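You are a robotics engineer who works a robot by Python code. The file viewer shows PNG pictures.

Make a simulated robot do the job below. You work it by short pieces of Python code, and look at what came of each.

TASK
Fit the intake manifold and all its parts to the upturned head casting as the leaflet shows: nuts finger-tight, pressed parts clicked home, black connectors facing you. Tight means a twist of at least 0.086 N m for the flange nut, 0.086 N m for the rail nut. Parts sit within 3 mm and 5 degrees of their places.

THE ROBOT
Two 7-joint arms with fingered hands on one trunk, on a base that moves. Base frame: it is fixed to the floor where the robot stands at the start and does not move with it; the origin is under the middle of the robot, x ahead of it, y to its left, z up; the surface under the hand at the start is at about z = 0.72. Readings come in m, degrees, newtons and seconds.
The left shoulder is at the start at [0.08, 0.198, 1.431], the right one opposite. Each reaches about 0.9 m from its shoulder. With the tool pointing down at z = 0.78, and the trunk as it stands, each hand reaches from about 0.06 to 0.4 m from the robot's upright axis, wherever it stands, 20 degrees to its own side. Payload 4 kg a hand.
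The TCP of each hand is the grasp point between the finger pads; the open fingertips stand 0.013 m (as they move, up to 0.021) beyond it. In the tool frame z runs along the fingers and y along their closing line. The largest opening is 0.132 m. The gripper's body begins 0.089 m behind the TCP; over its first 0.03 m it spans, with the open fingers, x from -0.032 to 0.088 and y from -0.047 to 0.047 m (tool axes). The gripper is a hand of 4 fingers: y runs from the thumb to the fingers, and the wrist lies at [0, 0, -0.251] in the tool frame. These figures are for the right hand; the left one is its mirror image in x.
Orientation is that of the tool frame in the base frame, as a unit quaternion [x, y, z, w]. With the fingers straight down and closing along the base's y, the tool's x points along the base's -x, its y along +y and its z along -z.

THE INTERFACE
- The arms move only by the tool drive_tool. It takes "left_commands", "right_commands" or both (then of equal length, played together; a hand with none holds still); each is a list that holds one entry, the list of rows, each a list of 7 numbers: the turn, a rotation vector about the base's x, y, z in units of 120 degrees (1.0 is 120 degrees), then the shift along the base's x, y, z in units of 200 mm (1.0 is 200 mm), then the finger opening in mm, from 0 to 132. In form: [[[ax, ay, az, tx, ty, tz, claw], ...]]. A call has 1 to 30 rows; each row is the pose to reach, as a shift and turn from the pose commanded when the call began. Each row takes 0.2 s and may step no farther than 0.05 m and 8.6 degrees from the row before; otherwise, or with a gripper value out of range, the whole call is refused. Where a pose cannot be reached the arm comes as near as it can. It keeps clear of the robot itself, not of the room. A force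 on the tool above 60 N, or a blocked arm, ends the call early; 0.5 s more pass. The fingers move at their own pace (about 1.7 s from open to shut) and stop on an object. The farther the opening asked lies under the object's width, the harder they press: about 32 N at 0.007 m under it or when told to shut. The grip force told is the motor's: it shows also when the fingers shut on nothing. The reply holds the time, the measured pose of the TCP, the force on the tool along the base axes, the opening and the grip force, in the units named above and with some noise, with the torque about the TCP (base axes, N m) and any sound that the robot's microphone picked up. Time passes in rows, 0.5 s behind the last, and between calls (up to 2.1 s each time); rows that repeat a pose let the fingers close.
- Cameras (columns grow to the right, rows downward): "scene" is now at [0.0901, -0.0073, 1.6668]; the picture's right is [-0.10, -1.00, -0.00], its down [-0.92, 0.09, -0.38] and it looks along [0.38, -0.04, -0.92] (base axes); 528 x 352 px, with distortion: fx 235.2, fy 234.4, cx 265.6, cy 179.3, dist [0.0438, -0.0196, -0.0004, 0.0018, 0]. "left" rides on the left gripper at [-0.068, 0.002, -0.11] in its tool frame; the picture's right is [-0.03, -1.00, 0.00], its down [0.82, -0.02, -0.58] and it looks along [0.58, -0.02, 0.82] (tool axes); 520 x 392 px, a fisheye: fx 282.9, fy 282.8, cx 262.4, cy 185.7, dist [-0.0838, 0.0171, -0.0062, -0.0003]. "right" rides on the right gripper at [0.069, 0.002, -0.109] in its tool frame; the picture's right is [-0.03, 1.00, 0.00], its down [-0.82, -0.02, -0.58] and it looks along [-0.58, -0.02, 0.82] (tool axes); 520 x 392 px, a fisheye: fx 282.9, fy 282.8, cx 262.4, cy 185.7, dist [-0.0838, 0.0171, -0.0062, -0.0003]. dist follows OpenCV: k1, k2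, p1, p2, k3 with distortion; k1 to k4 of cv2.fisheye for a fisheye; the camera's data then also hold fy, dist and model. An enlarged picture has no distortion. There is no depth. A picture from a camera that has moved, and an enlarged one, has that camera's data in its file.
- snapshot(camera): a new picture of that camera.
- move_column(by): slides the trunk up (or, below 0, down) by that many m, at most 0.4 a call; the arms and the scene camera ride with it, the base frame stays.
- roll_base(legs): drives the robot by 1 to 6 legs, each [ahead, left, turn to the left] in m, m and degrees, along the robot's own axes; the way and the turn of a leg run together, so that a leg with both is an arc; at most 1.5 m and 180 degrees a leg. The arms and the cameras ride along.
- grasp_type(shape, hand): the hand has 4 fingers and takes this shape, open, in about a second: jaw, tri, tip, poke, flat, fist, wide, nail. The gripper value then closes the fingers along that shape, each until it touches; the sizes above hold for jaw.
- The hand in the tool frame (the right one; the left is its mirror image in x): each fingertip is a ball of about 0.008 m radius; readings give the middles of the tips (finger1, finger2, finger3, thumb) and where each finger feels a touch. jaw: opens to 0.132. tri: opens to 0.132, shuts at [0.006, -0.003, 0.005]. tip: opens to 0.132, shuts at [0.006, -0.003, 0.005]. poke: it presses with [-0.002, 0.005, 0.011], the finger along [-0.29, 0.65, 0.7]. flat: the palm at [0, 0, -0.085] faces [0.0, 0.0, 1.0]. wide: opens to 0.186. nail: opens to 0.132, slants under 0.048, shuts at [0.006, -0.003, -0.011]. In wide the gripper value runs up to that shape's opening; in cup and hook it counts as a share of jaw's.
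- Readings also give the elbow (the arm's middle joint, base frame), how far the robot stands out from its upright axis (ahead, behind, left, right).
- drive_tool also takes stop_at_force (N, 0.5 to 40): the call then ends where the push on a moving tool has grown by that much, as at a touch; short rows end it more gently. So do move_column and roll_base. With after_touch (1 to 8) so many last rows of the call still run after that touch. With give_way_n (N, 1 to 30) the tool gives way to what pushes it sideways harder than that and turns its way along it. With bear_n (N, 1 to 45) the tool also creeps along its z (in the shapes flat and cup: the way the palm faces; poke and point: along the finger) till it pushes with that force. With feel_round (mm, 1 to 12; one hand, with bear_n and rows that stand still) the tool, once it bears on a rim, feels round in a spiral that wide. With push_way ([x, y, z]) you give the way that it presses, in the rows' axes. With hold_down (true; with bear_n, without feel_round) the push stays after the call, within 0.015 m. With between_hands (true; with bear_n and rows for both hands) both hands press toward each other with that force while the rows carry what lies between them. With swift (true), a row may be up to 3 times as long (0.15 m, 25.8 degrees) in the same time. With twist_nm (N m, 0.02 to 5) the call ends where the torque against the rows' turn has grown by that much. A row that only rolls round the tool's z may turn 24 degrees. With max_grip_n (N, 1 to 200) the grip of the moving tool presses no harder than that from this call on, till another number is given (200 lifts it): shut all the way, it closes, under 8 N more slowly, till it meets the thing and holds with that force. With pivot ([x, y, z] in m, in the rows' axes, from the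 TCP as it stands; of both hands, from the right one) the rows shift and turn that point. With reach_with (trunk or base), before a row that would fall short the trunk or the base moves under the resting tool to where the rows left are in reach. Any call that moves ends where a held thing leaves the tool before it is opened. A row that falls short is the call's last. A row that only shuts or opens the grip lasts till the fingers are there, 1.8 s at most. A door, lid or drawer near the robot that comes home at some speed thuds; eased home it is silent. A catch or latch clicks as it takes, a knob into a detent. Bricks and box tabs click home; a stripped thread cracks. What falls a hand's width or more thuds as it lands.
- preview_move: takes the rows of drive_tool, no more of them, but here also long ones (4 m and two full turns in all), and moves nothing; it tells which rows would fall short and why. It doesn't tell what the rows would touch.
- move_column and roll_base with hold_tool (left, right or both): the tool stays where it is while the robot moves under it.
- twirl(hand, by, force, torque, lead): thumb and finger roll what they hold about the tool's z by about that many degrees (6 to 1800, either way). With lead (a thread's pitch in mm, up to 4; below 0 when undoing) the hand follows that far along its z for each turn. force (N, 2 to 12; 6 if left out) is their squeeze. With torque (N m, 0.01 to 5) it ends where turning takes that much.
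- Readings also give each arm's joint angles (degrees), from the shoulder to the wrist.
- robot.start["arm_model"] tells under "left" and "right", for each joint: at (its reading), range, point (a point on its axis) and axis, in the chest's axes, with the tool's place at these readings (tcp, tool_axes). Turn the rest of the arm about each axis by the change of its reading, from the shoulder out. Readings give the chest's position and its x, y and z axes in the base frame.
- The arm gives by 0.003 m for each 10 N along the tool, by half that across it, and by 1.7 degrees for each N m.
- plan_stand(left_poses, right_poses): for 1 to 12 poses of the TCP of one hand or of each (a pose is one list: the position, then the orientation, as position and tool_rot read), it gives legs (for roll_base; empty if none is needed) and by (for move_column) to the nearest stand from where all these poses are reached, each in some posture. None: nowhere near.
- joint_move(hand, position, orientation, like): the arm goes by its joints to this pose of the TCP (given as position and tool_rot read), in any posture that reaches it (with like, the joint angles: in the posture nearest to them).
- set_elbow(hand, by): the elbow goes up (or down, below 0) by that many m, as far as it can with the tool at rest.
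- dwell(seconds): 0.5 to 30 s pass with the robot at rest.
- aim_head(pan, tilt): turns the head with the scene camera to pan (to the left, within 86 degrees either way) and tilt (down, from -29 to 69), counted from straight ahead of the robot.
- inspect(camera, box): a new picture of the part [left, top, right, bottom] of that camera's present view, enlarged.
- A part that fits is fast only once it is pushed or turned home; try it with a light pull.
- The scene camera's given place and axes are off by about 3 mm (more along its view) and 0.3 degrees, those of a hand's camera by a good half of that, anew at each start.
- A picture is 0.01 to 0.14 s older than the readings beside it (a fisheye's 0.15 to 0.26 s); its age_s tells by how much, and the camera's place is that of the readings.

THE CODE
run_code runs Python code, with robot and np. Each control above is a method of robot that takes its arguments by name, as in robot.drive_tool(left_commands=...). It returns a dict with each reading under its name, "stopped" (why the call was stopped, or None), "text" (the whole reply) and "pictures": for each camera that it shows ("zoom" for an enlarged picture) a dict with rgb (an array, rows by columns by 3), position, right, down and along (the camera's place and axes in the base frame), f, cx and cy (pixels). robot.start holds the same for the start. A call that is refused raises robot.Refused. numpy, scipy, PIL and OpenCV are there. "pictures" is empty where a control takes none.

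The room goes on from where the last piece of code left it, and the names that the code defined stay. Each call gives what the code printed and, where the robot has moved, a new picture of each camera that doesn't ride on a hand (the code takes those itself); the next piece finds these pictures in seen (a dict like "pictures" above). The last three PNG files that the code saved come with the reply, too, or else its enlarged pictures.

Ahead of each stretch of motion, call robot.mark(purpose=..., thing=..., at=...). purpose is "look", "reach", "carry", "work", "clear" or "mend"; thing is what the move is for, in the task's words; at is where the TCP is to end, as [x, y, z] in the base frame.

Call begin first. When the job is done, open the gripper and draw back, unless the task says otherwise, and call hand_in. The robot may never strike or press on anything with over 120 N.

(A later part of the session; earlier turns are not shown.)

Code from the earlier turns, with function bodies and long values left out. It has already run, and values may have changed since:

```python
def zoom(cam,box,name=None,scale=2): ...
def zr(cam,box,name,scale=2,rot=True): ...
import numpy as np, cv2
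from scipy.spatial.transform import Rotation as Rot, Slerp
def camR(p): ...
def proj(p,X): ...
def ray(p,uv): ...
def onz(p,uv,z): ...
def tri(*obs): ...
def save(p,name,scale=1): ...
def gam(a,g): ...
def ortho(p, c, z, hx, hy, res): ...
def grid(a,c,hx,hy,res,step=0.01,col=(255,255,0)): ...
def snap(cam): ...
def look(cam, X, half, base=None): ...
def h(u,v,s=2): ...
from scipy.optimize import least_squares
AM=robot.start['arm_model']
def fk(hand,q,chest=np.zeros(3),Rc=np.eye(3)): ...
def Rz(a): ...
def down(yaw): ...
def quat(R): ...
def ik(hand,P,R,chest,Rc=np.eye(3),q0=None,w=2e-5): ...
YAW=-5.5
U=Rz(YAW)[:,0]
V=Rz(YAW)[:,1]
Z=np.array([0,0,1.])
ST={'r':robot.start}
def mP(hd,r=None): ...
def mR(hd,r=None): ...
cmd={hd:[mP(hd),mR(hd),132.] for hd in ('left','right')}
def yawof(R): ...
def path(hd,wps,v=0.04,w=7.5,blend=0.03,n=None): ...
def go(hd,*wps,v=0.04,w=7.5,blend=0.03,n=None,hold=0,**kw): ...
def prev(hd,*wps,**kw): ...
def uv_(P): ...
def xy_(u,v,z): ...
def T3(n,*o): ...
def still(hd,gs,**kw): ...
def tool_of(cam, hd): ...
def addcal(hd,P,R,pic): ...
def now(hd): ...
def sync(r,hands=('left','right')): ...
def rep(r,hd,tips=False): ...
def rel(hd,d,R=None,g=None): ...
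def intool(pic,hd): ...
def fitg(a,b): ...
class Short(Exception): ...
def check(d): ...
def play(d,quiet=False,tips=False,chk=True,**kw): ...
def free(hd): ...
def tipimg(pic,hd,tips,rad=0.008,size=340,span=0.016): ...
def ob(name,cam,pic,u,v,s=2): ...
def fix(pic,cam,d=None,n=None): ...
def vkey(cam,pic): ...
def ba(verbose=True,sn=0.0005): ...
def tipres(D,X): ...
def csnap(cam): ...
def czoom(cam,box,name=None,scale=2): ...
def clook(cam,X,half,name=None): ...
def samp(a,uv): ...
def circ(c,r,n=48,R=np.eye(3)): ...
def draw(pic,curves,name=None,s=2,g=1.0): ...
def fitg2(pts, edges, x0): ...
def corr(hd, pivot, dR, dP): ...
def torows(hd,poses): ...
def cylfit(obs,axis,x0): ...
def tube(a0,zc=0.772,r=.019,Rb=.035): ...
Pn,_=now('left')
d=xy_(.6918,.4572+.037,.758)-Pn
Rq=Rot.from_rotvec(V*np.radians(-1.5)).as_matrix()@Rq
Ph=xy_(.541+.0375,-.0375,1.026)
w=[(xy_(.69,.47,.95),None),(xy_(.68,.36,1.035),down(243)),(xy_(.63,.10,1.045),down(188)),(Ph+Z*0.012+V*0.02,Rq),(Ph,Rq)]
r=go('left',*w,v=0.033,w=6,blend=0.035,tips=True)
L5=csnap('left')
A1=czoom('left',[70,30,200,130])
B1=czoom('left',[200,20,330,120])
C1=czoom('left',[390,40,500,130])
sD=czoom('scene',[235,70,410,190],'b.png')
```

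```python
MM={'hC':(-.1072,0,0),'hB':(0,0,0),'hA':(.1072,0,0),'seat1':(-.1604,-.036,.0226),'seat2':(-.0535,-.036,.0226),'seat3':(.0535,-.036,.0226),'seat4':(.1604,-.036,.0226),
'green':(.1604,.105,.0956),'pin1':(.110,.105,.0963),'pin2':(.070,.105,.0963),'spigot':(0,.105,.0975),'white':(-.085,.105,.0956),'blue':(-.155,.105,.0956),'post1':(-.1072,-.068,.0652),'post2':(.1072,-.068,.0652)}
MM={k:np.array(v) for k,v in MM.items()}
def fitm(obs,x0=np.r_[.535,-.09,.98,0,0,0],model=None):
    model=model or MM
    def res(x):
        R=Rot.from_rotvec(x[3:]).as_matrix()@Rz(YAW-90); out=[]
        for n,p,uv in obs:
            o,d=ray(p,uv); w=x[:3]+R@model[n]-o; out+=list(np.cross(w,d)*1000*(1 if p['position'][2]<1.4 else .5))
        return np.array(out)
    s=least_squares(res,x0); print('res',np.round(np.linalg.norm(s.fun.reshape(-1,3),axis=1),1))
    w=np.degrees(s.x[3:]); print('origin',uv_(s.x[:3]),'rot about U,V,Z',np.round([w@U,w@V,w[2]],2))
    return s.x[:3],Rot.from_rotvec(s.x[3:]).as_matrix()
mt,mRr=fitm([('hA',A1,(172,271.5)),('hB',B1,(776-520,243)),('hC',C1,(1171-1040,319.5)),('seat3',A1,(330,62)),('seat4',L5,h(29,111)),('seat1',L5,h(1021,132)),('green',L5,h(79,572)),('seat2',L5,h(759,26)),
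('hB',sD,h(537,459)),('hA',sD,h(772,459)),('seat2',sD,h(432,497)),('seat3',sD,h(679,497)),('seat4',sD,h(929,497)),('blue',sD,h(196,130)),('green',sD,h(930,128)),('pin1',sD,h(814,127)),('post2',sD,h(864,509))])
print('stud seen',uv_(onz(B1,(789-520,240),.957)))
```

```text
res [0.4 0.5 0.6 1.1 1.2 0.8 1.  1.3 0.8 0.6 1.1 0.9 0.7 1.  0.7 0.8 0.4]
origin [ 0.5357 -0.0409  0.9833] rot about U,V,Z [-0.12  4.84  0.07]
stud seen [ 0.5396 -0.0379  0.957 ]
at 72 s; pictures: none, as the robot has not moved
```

```python
dR=Rot.from_rotvec(V*np.radians(-5.6)).as_matrix()
Pn,Rn=corr('left',mt,dR,xy_(.5402,-.0379,.9712)-mt)
r=go('left',(Pn,Rn),n=3,tips=True)
L5=csnap('left')
A1=czoom('left',[70,30,200,130]); B1=czoom('left',[225,20,305,100]); C1=czoom('left',[390,40,500,130])
sD=czoom('scene',[235,70,410,190],'b.png')
save(L5,'a.png',2)
save(np.hstack([gam(p['rgb'],.6) for p in (A1,B1,C1)]),'c.png')
```

```text
L t73.5 [ 0.5708 -0.0927  1.0175] uv [ 0.5771 -0.0375] yaw 174.5 tilt [ 6.9 -0.7] F [-1.0, -0.4, -13.1] M [0.03, 0.4, 0.0] op 0.1391 gf 31.7
   tips [[-0.0174, 0.0799, 0.0009], [0.0178, 0.0807, 0.0014], [0.018, -0.0777, 0.0018], [-0.0189, -0.078, 0.002]]
   | left_touch: [[-0.0176, 0.075, -0.0077], [0.0183, 0.0755, -0.0059], [0.0175, -0.0735, -0.0045], [-0.0192, -0.0726, -0.0069]]
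at 74 s; pictures: scene, b.png, a.png, c.png
```

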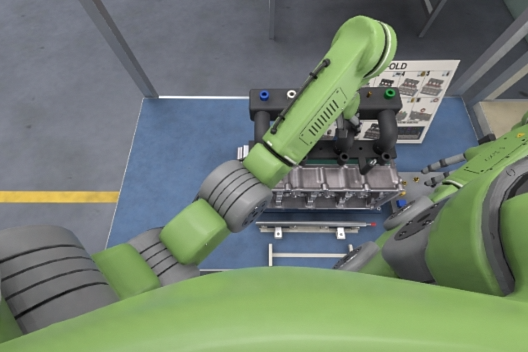

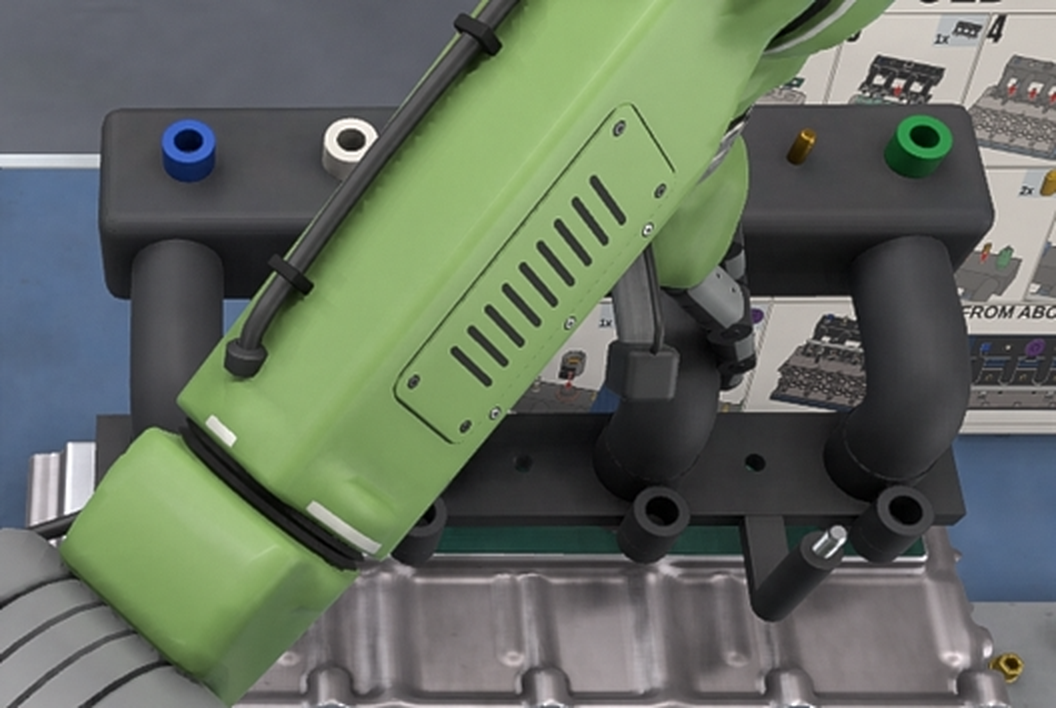

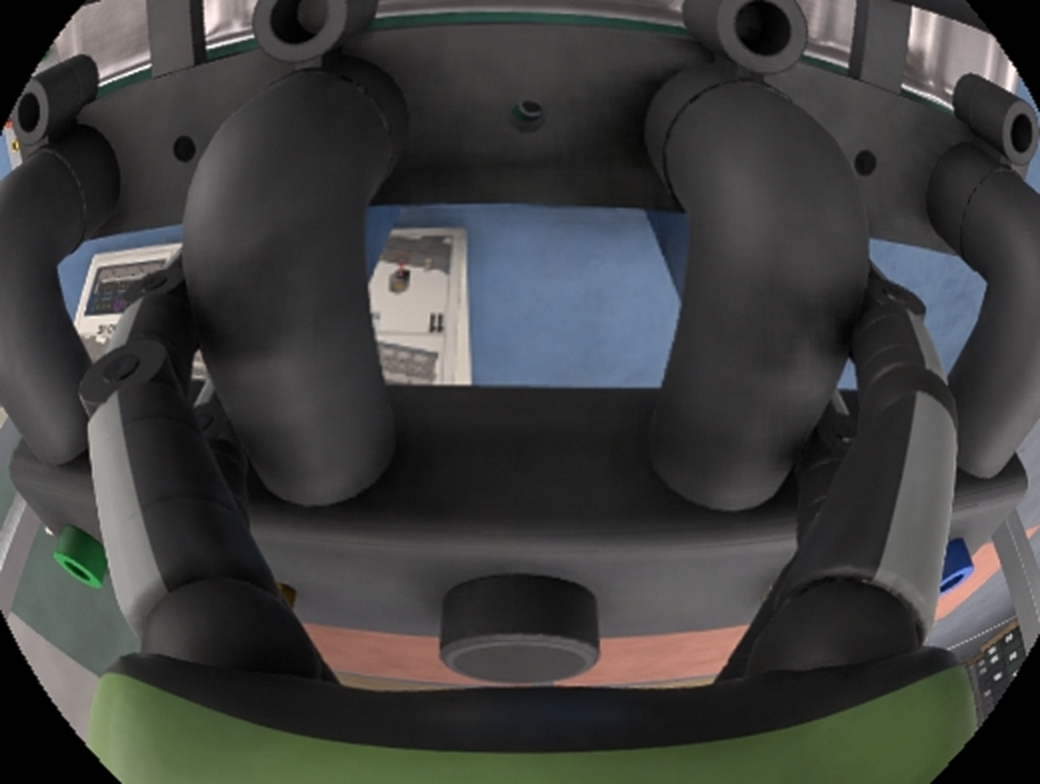

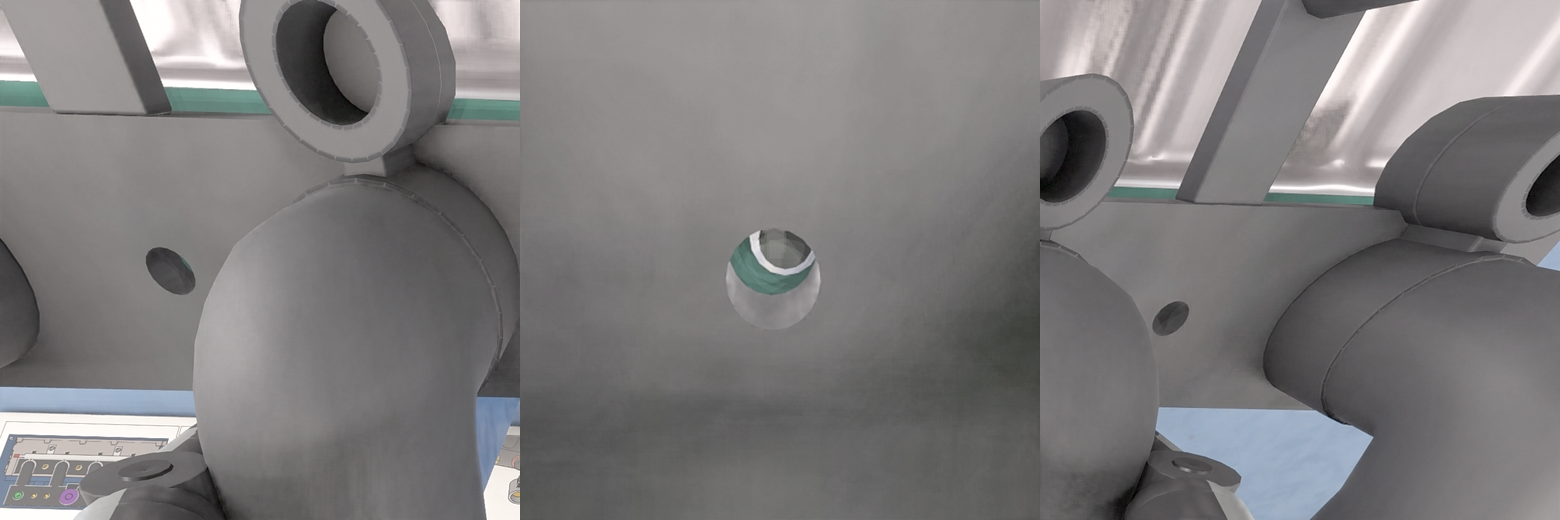

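```python
mt,mRr=fitm([('hA',A1,(170.5,271)),('hB',B1,(773-520,279)),('hC',C1,(1171-1040,318.5)),('seat3',A1,(329,61)),('seat4',L5,h(29,111)),('seat1',L5,h(1021,131)),('green',L5,h(79,572)),('seat2',L5,h(758,25)),
('hB',sD,h(522,462)),('hA',sD,h(755,462)),('seat3',sD,h(660,510)),('seat4',sD,h(906,510)),('blue',sD,h(188,139)),('green',sD,h(924,136)),('pin1',sD,h(808,134)),('post2',sD,h(837,534))])
print('stud seen',uv_(onz(B1,(782-520,243),.957)))
zt=mt[2]
print('holes',[uv_(onz(p,q,zt)) for p,q in ((A1,(170.5,271)),(B1,(773-520,279)),(C1,(1171-1040,318.5)))])
print('gasket edge',[uv_(onz(p,q,.932)) for p,q in ((A1,(2,81)),(A1,(518,101)),(C1,(1115-1040,187)),(C1,(1372-1040,197)))])
```

```text
res [0.7 0.4 0.5 1.1 1.4 0.8 0.9 1.6 1.4 0.9 1.1 0.6 1.9 1.1 1.5 0.6]
origin [ 0.5396 -0.0382  0.9696] rot about U,V,Z [-0.32 -0.99  0.22]
stud seen [ 0.5392 -0.0371  0.957 ]
holes [array([ 0.5395, -0.146 ,  0.9696]), array([ 0.5393, -0.0381,  0.9696]), array([0.5391, 0.0691, 0.9696])]
gasket edge [array([ 0.5106, -0.1916,  0.932 ]), array([ 0.5114, -0.0737,  0.932 ]), array([0.5124, 0.0587, 0.932 ]), array([0.513 , 0.1399, 0.932 ])]
at 74 s; pictures: none, as the robot has not moved
```

```python
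dR=Rz(-0.35)@Rot.from_rotvec(V*np.radians(0.6)+U*np.radians(0.2)).as_matrix()
Pn,Rn=corr('left',mt,dR,V*0.001+U*0.0)
r=go('left',(Pn,Rn),n=1,quiet=True)
r=go('left',rel('left',-Z*0.031),v=0.004,stop_at_force=5,tips=True)
B1=czoom('left',[225,20,305,100]);A1=czoom('left',[70,30,200,130]); C1=czoom('left',[390,40,500,130])
save(np.hstack([gam(p['rgb'],.6) for p in (A1,B1,C1)]),'c.png')
sD=czoom('scene',[235,70,410,190],'b.png')
```

```text
L t76.7 [ 0.5717 -0.0905  0.9925] uv [ 0.5778 -0.0353] yaw 174.2 tilt [ 6.4 -0.2] F [-1.3, -0.8, -11.8] M [0.16, 0.39, -0.01] op 0.1392 gf 31.8
   tips [[-0.0174, 0.0799, 0.0009], [0.0178, 0.0807, 0.0014], [0.018, -0.0777, 0.0018], [-0.0189, -0.078, 0.002]]
   | left_touch: [[-0.0177, 0.0749, -0.0079], [0.0182, 0.0747, -0.0061], [0.018, -0.0734, -0.0047], [-0.0192, -0.0733, -0.0073]] | stopped in row 10 (left hand): the force on the tool changed by as much as was asked; the commanded pose now lies on the row's line, as far along as the tool got
at 77 s; pictures: scene, c.png, b.png
```

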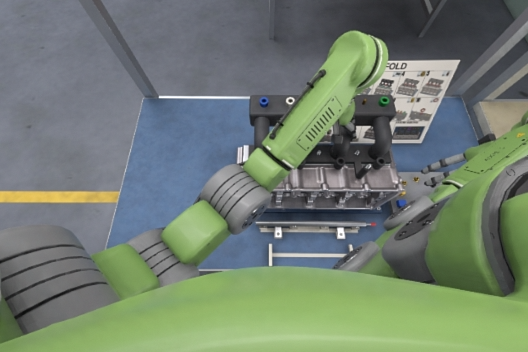

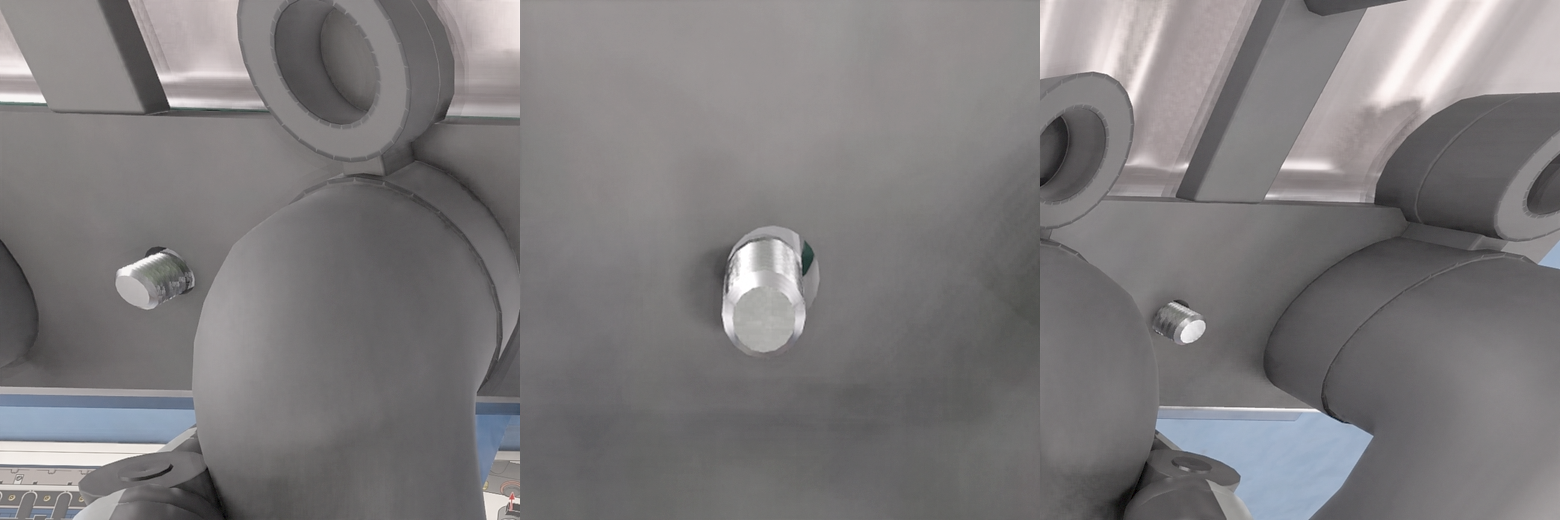

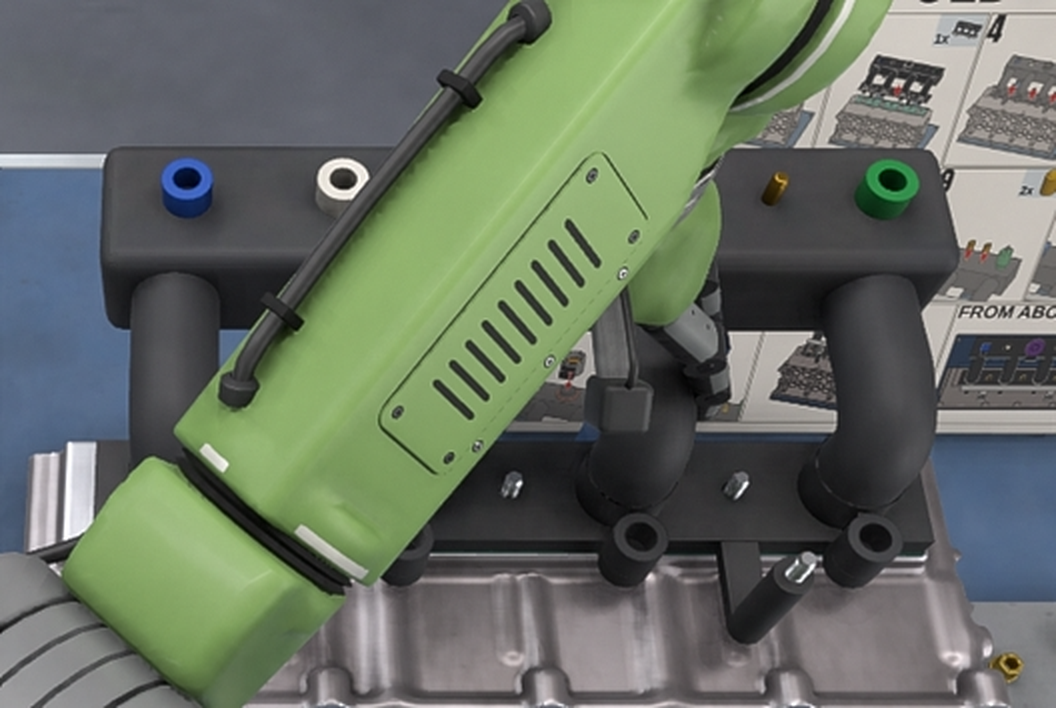

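```python
r=go('left',rel('left',-Z*0.005-V*0.0007),n=2,hold=2,tips=True)
```

```text
L t77.6 [ 0.5721 -0.0906  0.9923] uv [ 0.5781 -0.0354] yaw 174.2 tilt [ 6.5 -0.2] F [0.5, -0.6, -2.0] M [0.16, 0.38, 0.04] op 0.1392 gf 32.0
   tips [[-0.0174, 0.0799, 0.0009], [0.0178, 0.0807, 0.0014], [0.018, -0.0777, 0.0018], [-0.0189, -0.078, 0.002]]
   | left_mean force: [0.83, 0.08, -3.12] | left_touch: [[-0.0179, 0.0753, -0.0078], [0.0181, 0.0748, -0.0061], [0.0184, -0.0725, -0.0054], [-0.0187, -0.0728, -0.0083]]
at 78 s; pictures: scene
```

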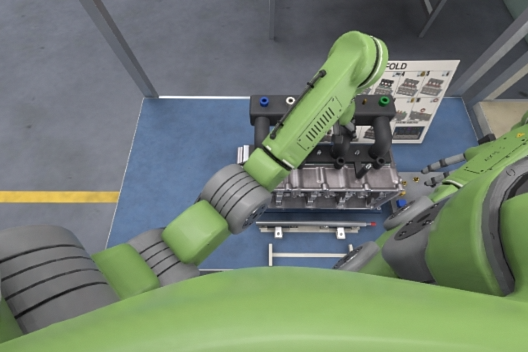

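```python
robot.mark(purpose='clear',thing='intake manifold',at=xy_(.50,.30,1.03).tolist())
P,R,_=cmd['left']
r=play({'left':[(P+Z*0.002,R,168),(P+Z*0.003,R,168),(P+Z*0.004-U*0.001,R,168)]},quiet=True,max_grip_n=200)
r=go('left',(P-R[:,2]*0.045,R,168),(P-R[:,2]*0.075-U*0.02,R,168),v=0.025,tips=True)
print(r['chest position'],r['left_joint angles'])
sE=czoom('scene',[235,70,410,190],'b.png')
L6=csnap('left'); save(L6,'a.png',2)
A2=czoom('left',[90,40,270,220]);C2=czoom('left',[260,40,440,220])
# reach map of the wrist point in the arm's plane
rs=[]
for q2 in np.arange(-62,121,3.):
  for q3 in np.arange(-23,93,3.):
    for q4 in np.arange(8,144,3.):
        rs.append((q2,q3,q4))
rs=np.array(rs); m=AM['right']; pts=np.array(m['point']); ax=np.array(m['axis'][1]); er=np.cross(Z,ax); er*=np.sign(er@(pts[5]-pts[1])); er/=np.linalg.norm(er)
def pl(v): return complex(v@er,v[2])
l1,l2,l3=pl(pts[2]-pts[1]),pl(pts[3]-pts[2]),pl(pts[5]-pts[3]); fa=pl(np.array(m['axis'][4]))
sg=np.sign(np.cross(er,Z)@ax); dq=np.radians(np.cumsum(rs-np.array(m['at'][1:4]),1))*sg
W=l1*np.exp(1j*dq[:,0])+l2*np.exp(1j*dq[:,1])+l3*np.exp(1j*dq[:,2]); el=np.degrees(np.angle(fa*np.exp(1j*dq[:,2])))
ok=(el<27)&(el>-75); Wok=W[ok]
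for dz in np.arange(-.35,.16,.05):
    s=Wok[abs(Wok.imag-dz)<.005]; print('%.2f'%dz,(round(s.real.min(),3),round(s.real.max(),3)) if len(s) else None)
```

```text
L t80.4 [ 0.5426 -0.0907  1.0627] uv [ 0.5487 -0.0382] yaw 174.3 tilt [ 6.4 -0.7] F [-0.4, 0.6, 1.0] M [0.01, 0.02, 0.01] op 0.1677 gf 0.0
   tips [[-0.0181, 0.0919, -0.0067], [0.018, 0.0919, -0.0071], [0.0179, -0.0926, -0.0065], [-0.0191, -0.0918, -0.0073]]
[0.1372, 0.0986, 1.3065] [-52.1, 13.9, 77.7, 30.1, 104.4, 159.8, 63.5]
-0.35 (np.float64(-0.093), np.float64(0.544))
-0.30 (np.float64(-0.023), np.float64(0.574))
-0.25 (np.float64(0.039), np.float64(0.598))
-0.20 (np.float64(0.077), np.float64(0.616))
-0.15 (np.float64(0.097), np.float64(0.63))
-0.10 (np.float64(0.355), np.float64(0.639))
-0.05 (np.float64(0.44), np.float64(0.645))
-0.00 (np.float64(0.479), np.float64(0.647))
0.05 (np.float64(0.543), np.float64(0.645))
0.10 (np.float64(0.588), np.float64(0.64))
0.15 (np.float64(0.606), np.float64(0.63))
at 80 s; pictures: scene, b.png, a.png
```

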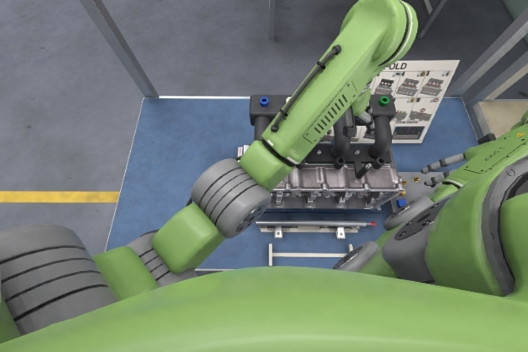

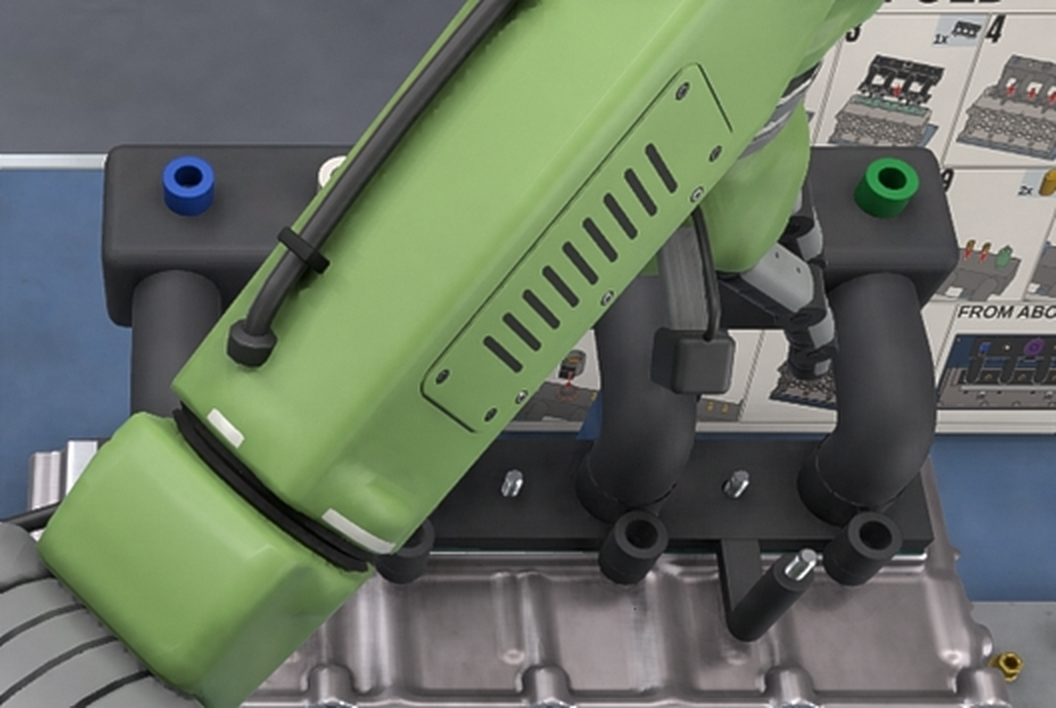

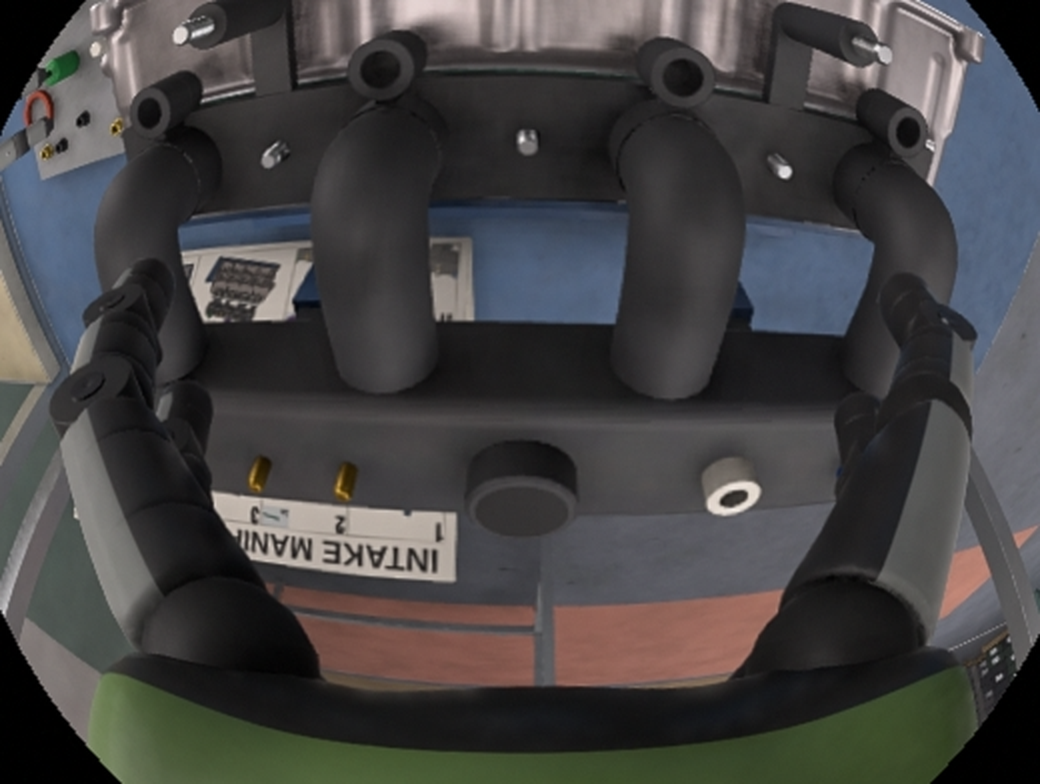

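```python
save(gam(A2['rgb'],.7),'a.png',2); save(gam(C2['rgb'],.7),'b.png',2)
Rz_=czoom('right',[380,120,520,300],'c.png')
```

```text
at 80 s; pictures: a.png, b.png, c.png
```

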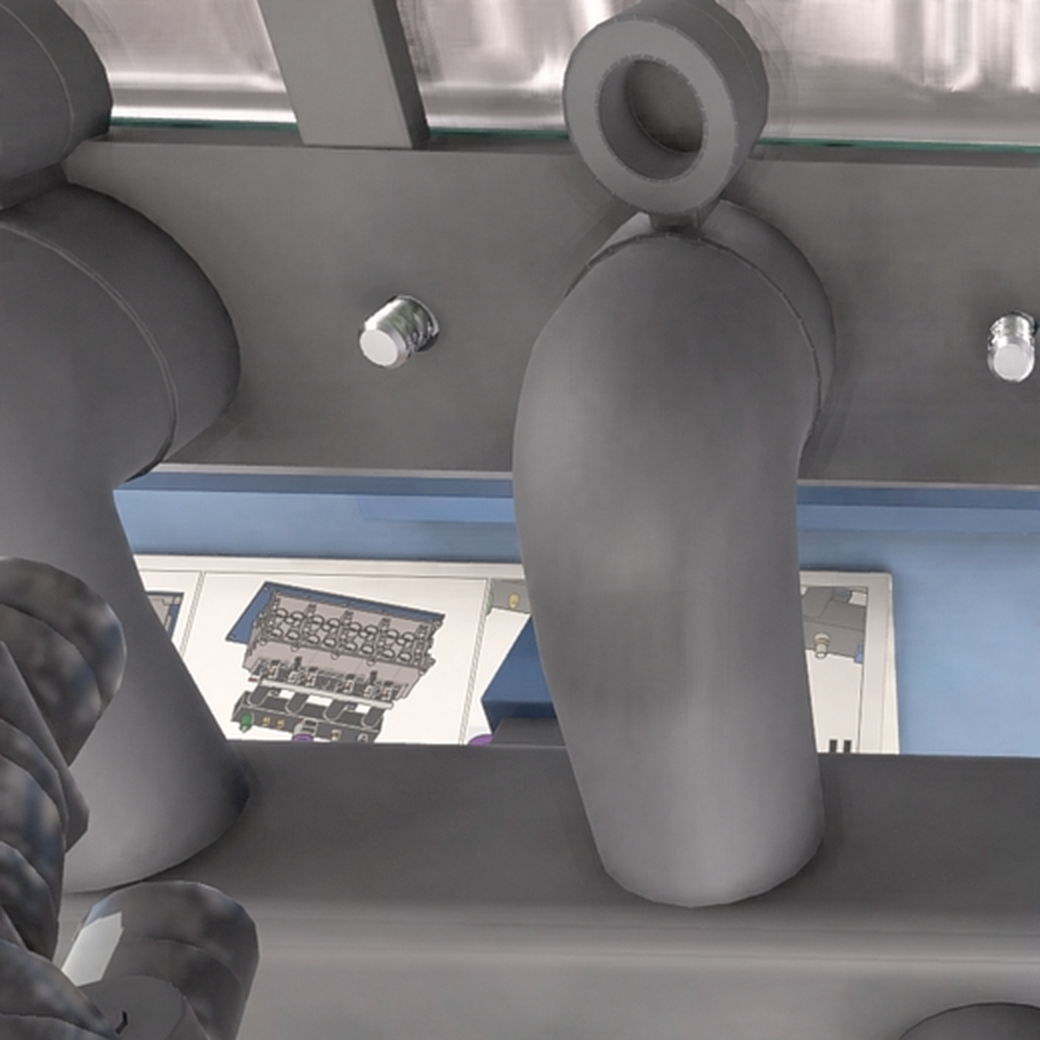

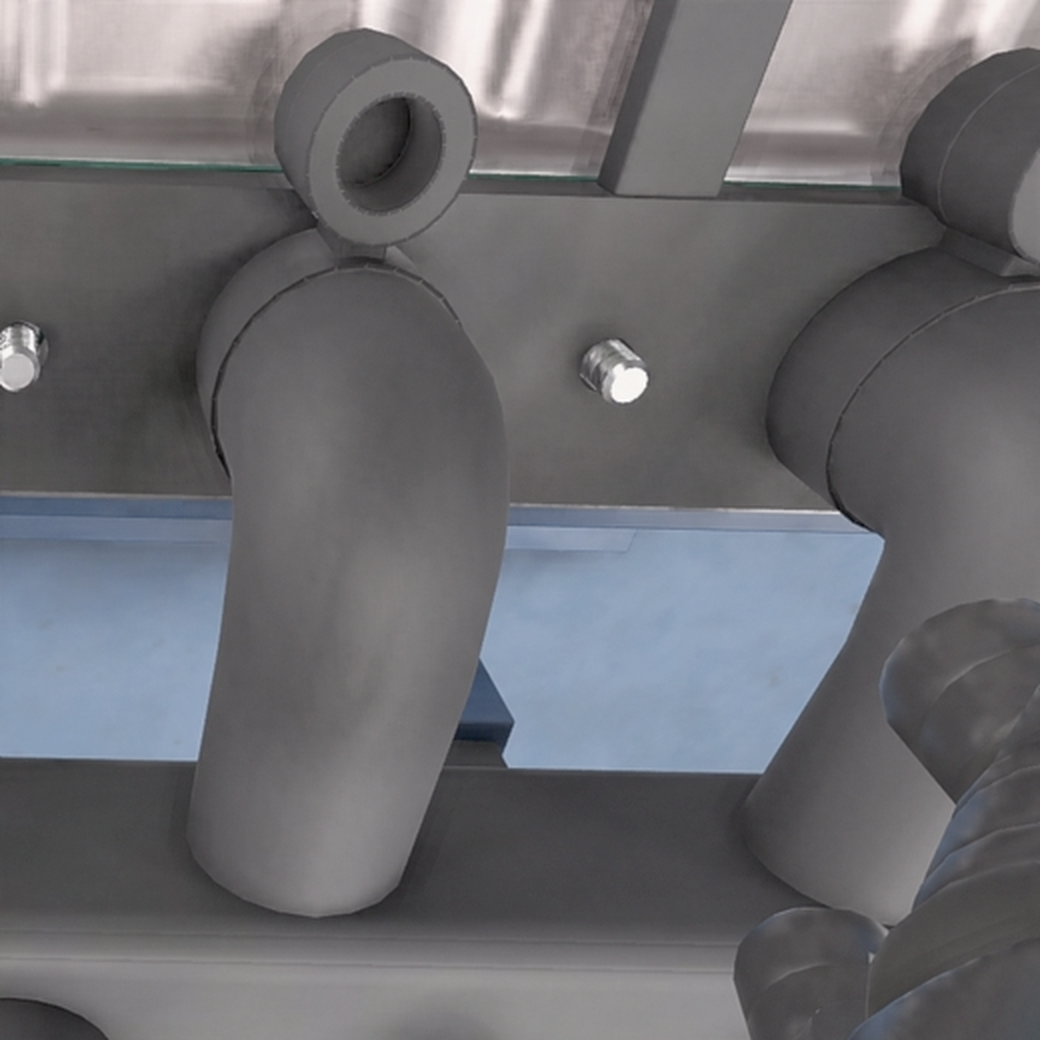

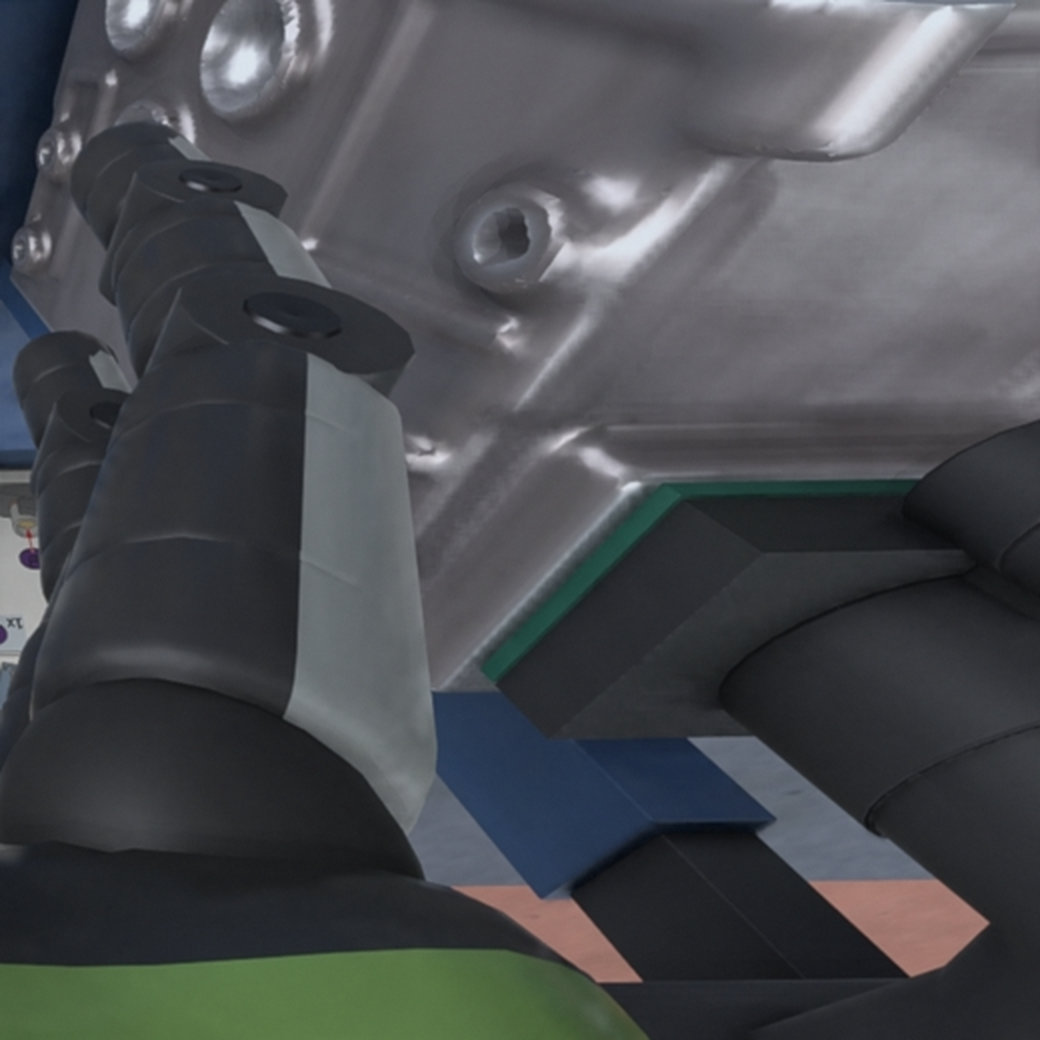

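```python
mt,mRr=fitm([('seat3',A2,h(650,119)),('seat2',C2,h(393,153)),('seat4',L6,h(151,113)),('seat1',L6,h(907,132)),('post2',L6,h(181,35)),('post1',L6,h(884,53)),('white',L6,h(734,496)),('spigot',L6,h(523,507)),
('seat3',sE,h(640,537)),('seat4',sE,h(873,537)),('blue',sE,h(188,177)),('green',sE,h(892,178)),('post2',sE,h(808,559))],np.r_[.535,-.09,.944,0,0,0])
for n,p,q in (('R',A2,(379,346)),('M',A2,(1011,362)),('L',C2,(628,385))): print(n,uv_(onz(p,h(*q),.957)))
free('left'); free('right')
robot.mark(purpose='clear',thing='intake manifold',at=[0.437,0.33,1.0])
r=go('left',(xy_(.56,.15,1.075),down(175),168),(xy_(.56,.33,1.06),down(175),140),([0.56,0.48,1.0],down(175),120),v=0.045,w=8)
robot.mark(purpose='reach',thing='flange nut',at=xy_(.5344,-.392,.735).tolist())
r=robot.roll_base(legs=[[-0.11,-0.147,0]]); sync(r); rep(r,'left'); rep(r,'right'); print(r['robot x, y, heading'],r['chest position'])
r=robot.grasp_type(shape='tip',hand='right'); ST['r']=r; cmd['right'][2]=132
r=go('right',(xy_(.49,-.47,.88),down(YAW),20),v=0.03,hold=0,tips=True); print(r['right_joint angles'])
```

```text
res [0.4 0.4 1.  0.8 0.8 0.5 0.8 0.5 0.7 0.6 1.4 1.2 0.3]
origin [ 0.5396 -0.037   0.9446] rot about U,V,Z [ 0.04  0.02 -0.15]
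R [ 0.5389 -0.1452  0.957 ]
M [ 0.5393 -0.0379  0.957 ]
L [0.5395 0.0696 0.957 ]
Traceback (most recent call last):
  File "code69", line 7, in <module>
    r=go('left',(xy_(.56,.15,1.075),down(175),168),(xy_(.56,.33,1.06),down(175),140),([0.56,0.48,1.0],down(175),120),v=0.045,w=8)
Short: left hand would fall short: row 3, 4, 5, 6, 7, 8, 9, 10, 11, 12, 13, 14, 15 (row 3: joint 3, 6 at its end (1 is at the shoulder); short by 0.028 m and 1.0 degrees; the last pose is in reach with the trunk moved by 0.05 m; with reach_with the robot looks for a place from which the rows are in reach)
left fingertips at the last pose, as now bent (base frame): [[0.535, 0.389, 1.006], [0.571, 0.386, 1.006], [0.587, 0.569, 1.006], [0.55, 0.573, 1.006]]
at 80 s; pictures: scene
```

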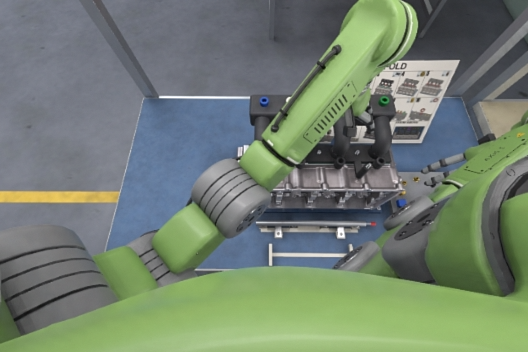

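```python
R2=csnap('right'); save(gam(R2['rgb'],.8),'a.png',2)
sF=czoom('scene',[330,90,480,230],'b.png')
```

```text
at 80 s; pictures: a.png, b.png
```

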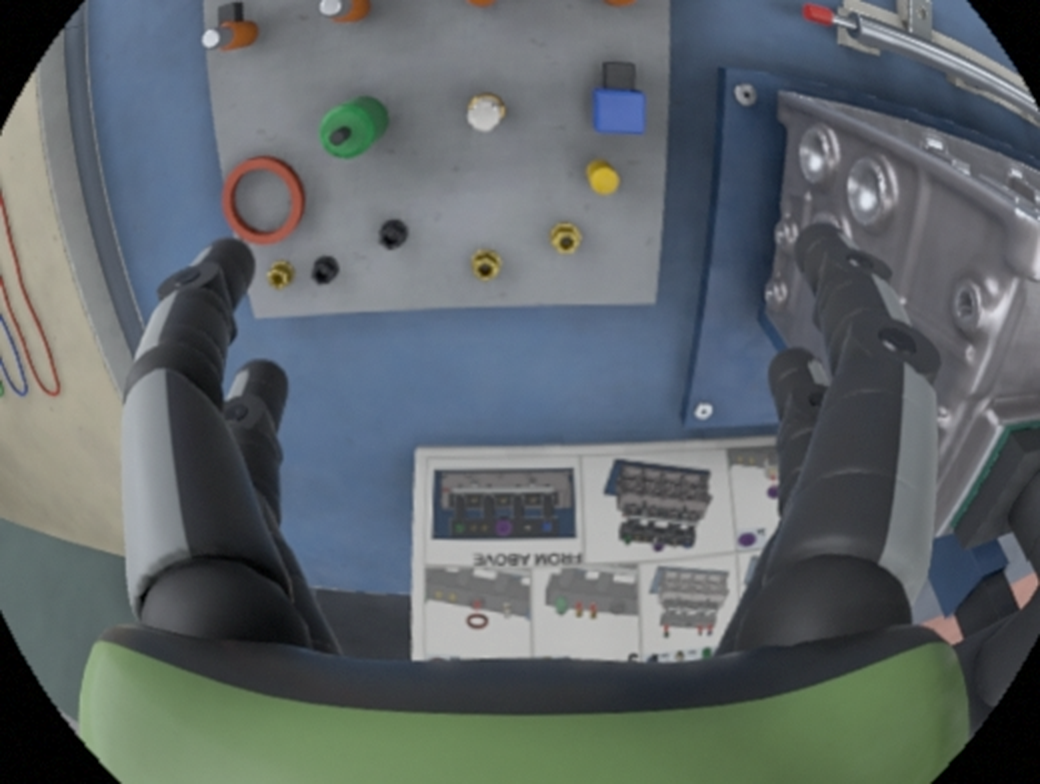

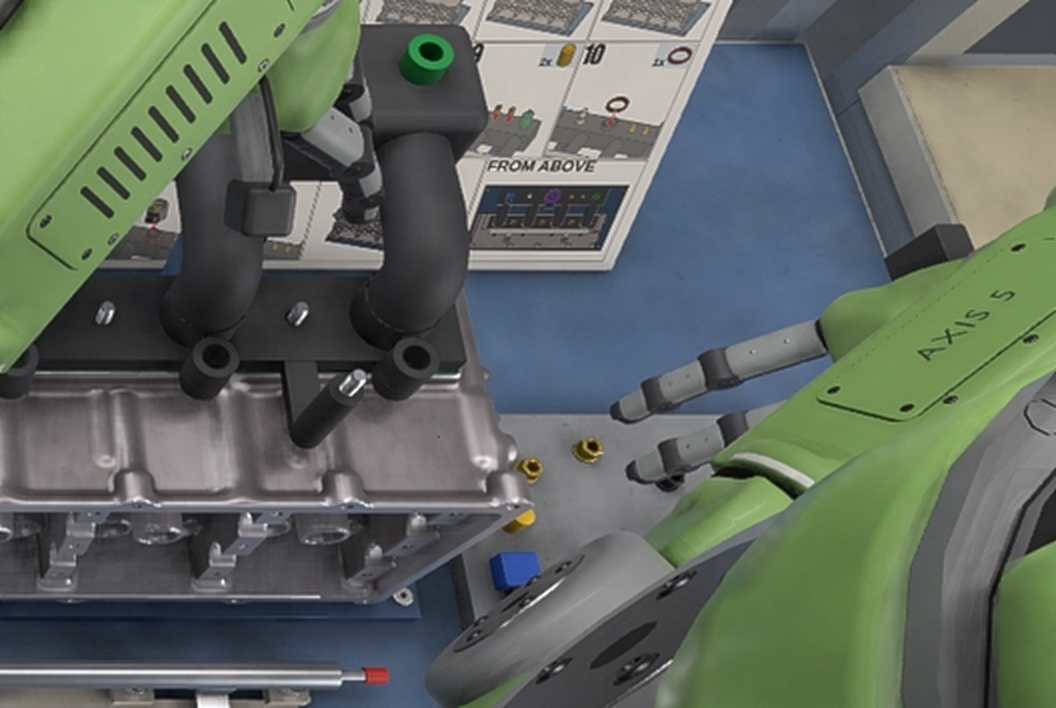

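```python
zT1=zoom('right',[100,60,230,170]); zT2=zoom('right',[215,20,345,160]); zT3=zoom('right',[320,20,400,230])
def lean(yaw,t,ax=None): return Rot.from_rotvec(-(V if ax is None else ax)*np.radians(t)).as_matrix()@down(yaw)   # t>0: fingers point away from the robot
robot.mark(purpose='clear',thing='intake manifold',at=[0.47,0.33,1.0])
r=go('left',(xy_(.555,.10,1.068),lean(175,20),168),(xy_(.555,.30,1.055),lean(175,25),140),([0.58,0.48,1.0],lean(175,22),120),v=0.045,w=8)
robot.mark(purpose='reach',thing='flange nut',at=xy_(.5344,-.392,.735).tolist())
r=robot.roll_base(legs=[[-0.11,-0.147,0]]); sync(r); rep(r,'left'); rep(r,'right'); print(r['robot x, y, heading'],r['chest position'])
r=robot.grasp_type(shape='tip',hand='right'); ST['r']=r; cmd['right'][2]=132
r=go('right',(xy_(.47,-.47,.89),down(YAW),20),v=0.025,hold=0,tips=True); print(r['right_joint angles'])
```

```text
L t83.0 [0.584  0.2835 1.0455] uv [0.5541 0.3382] yaw 174.7 tilt [23.9 -2.7] F [-0.1, 0.8, -0.2] M [-0.02, 0.0, -0.02] op 0.0628 gf 28.5
   | stops so far: 1 | stopped in row 11 (left hand): the arm was blocked (arm near the robot's body); the commanded pose is now the measured one
L t85.3 [0.4727 0.1367 1.0473] uv [0.4575 0.1814] yaw 174.7 tilt [23.9 -2.6] F [0.4, 0.1, 0.4] M [0.02, 0.01, -0.04] op 0.131 gf 0.1
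   | stops so far: 1
R t85.3 [ 0.324  -0.6059  0.9199] uv [ 0.3806 -0.5721] yaw -5.6 tilt [0.  0.2] F [0.2, -0.2, -1.0] M [-0.01, -0.01, -0.03] op 0.1319 gf 0.1
   | stops so far: 1
[0.0267, -0.0416, -0.2] [0.0267, -0.0473, 1.3074]
R t88.3 [ 0.424  -0.5116  0.891 ] uv [ 0.4711 -0.4686] yaw -5.6 tilt [0.  0.1] F [-0.1, -0.5, -0.4] M [-0.04, -0.01, 0.02] op 0.0288 gf 9.9
   tips [[0.0179, 0.02, 0.005], [-0.0178, 0.02, 0.005], [-0.0181, -0.0204, 0.0049], [0.0175, -0.0241, 0.0048]]
   | stops so far: 1
[40.1, -12.1, 63.3, 60.1, 122.2, 145.0, -2.3]
at 88 s; pictures: scene, 315_zoom.png, 316_zoom.png, 317_zoom.png
```

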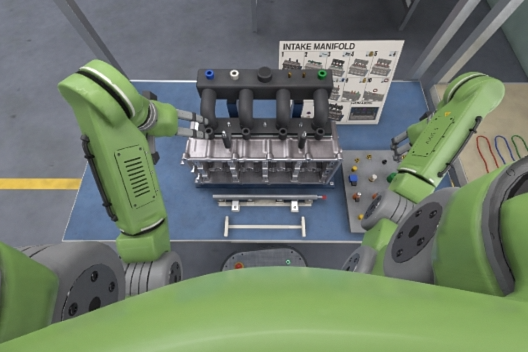

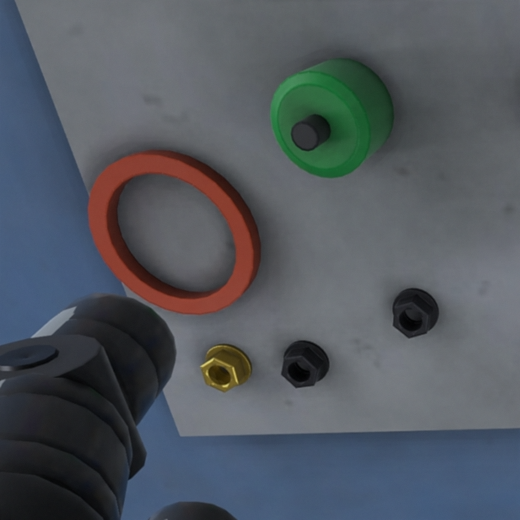

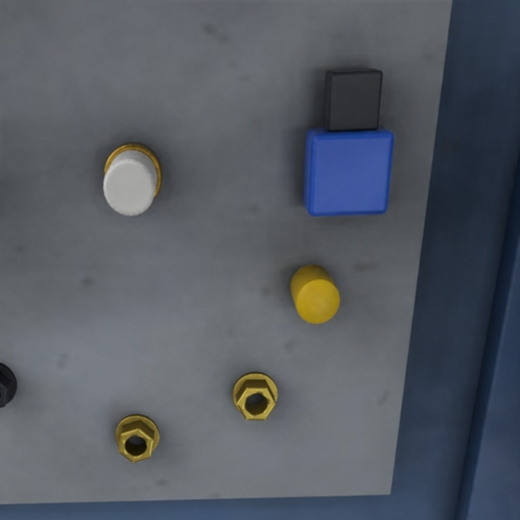

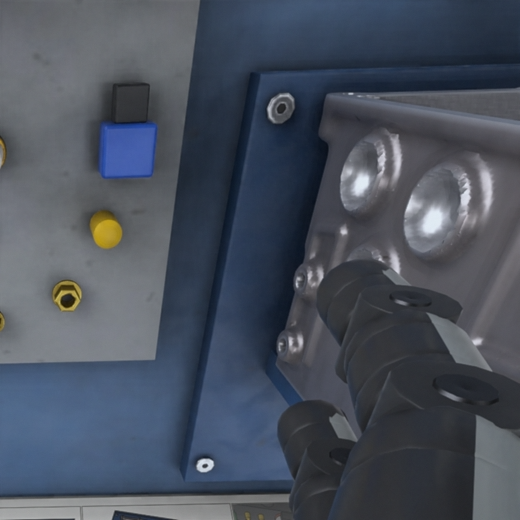

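```python
R2=csnap('right'); save(gam(R2['rgb'],.7),'a.png',2)
Rf=czoom('right',[60,90,460,350]); save(gam(Rf['rgb'],.6),'b.png',2)
sF=czoom('scene',[180,55,360,175],'c.png')
print(ST['r']['left_joint angles'],ST['r']['left_elbow'])
```

```text
[-0.5, -44.7, 85.9, 93.8, 126.7, 142.7, 30.8] [0.1265, 0.1521, 1.0842]
at 88 s; pictures: a.png, b.png, c.png
```

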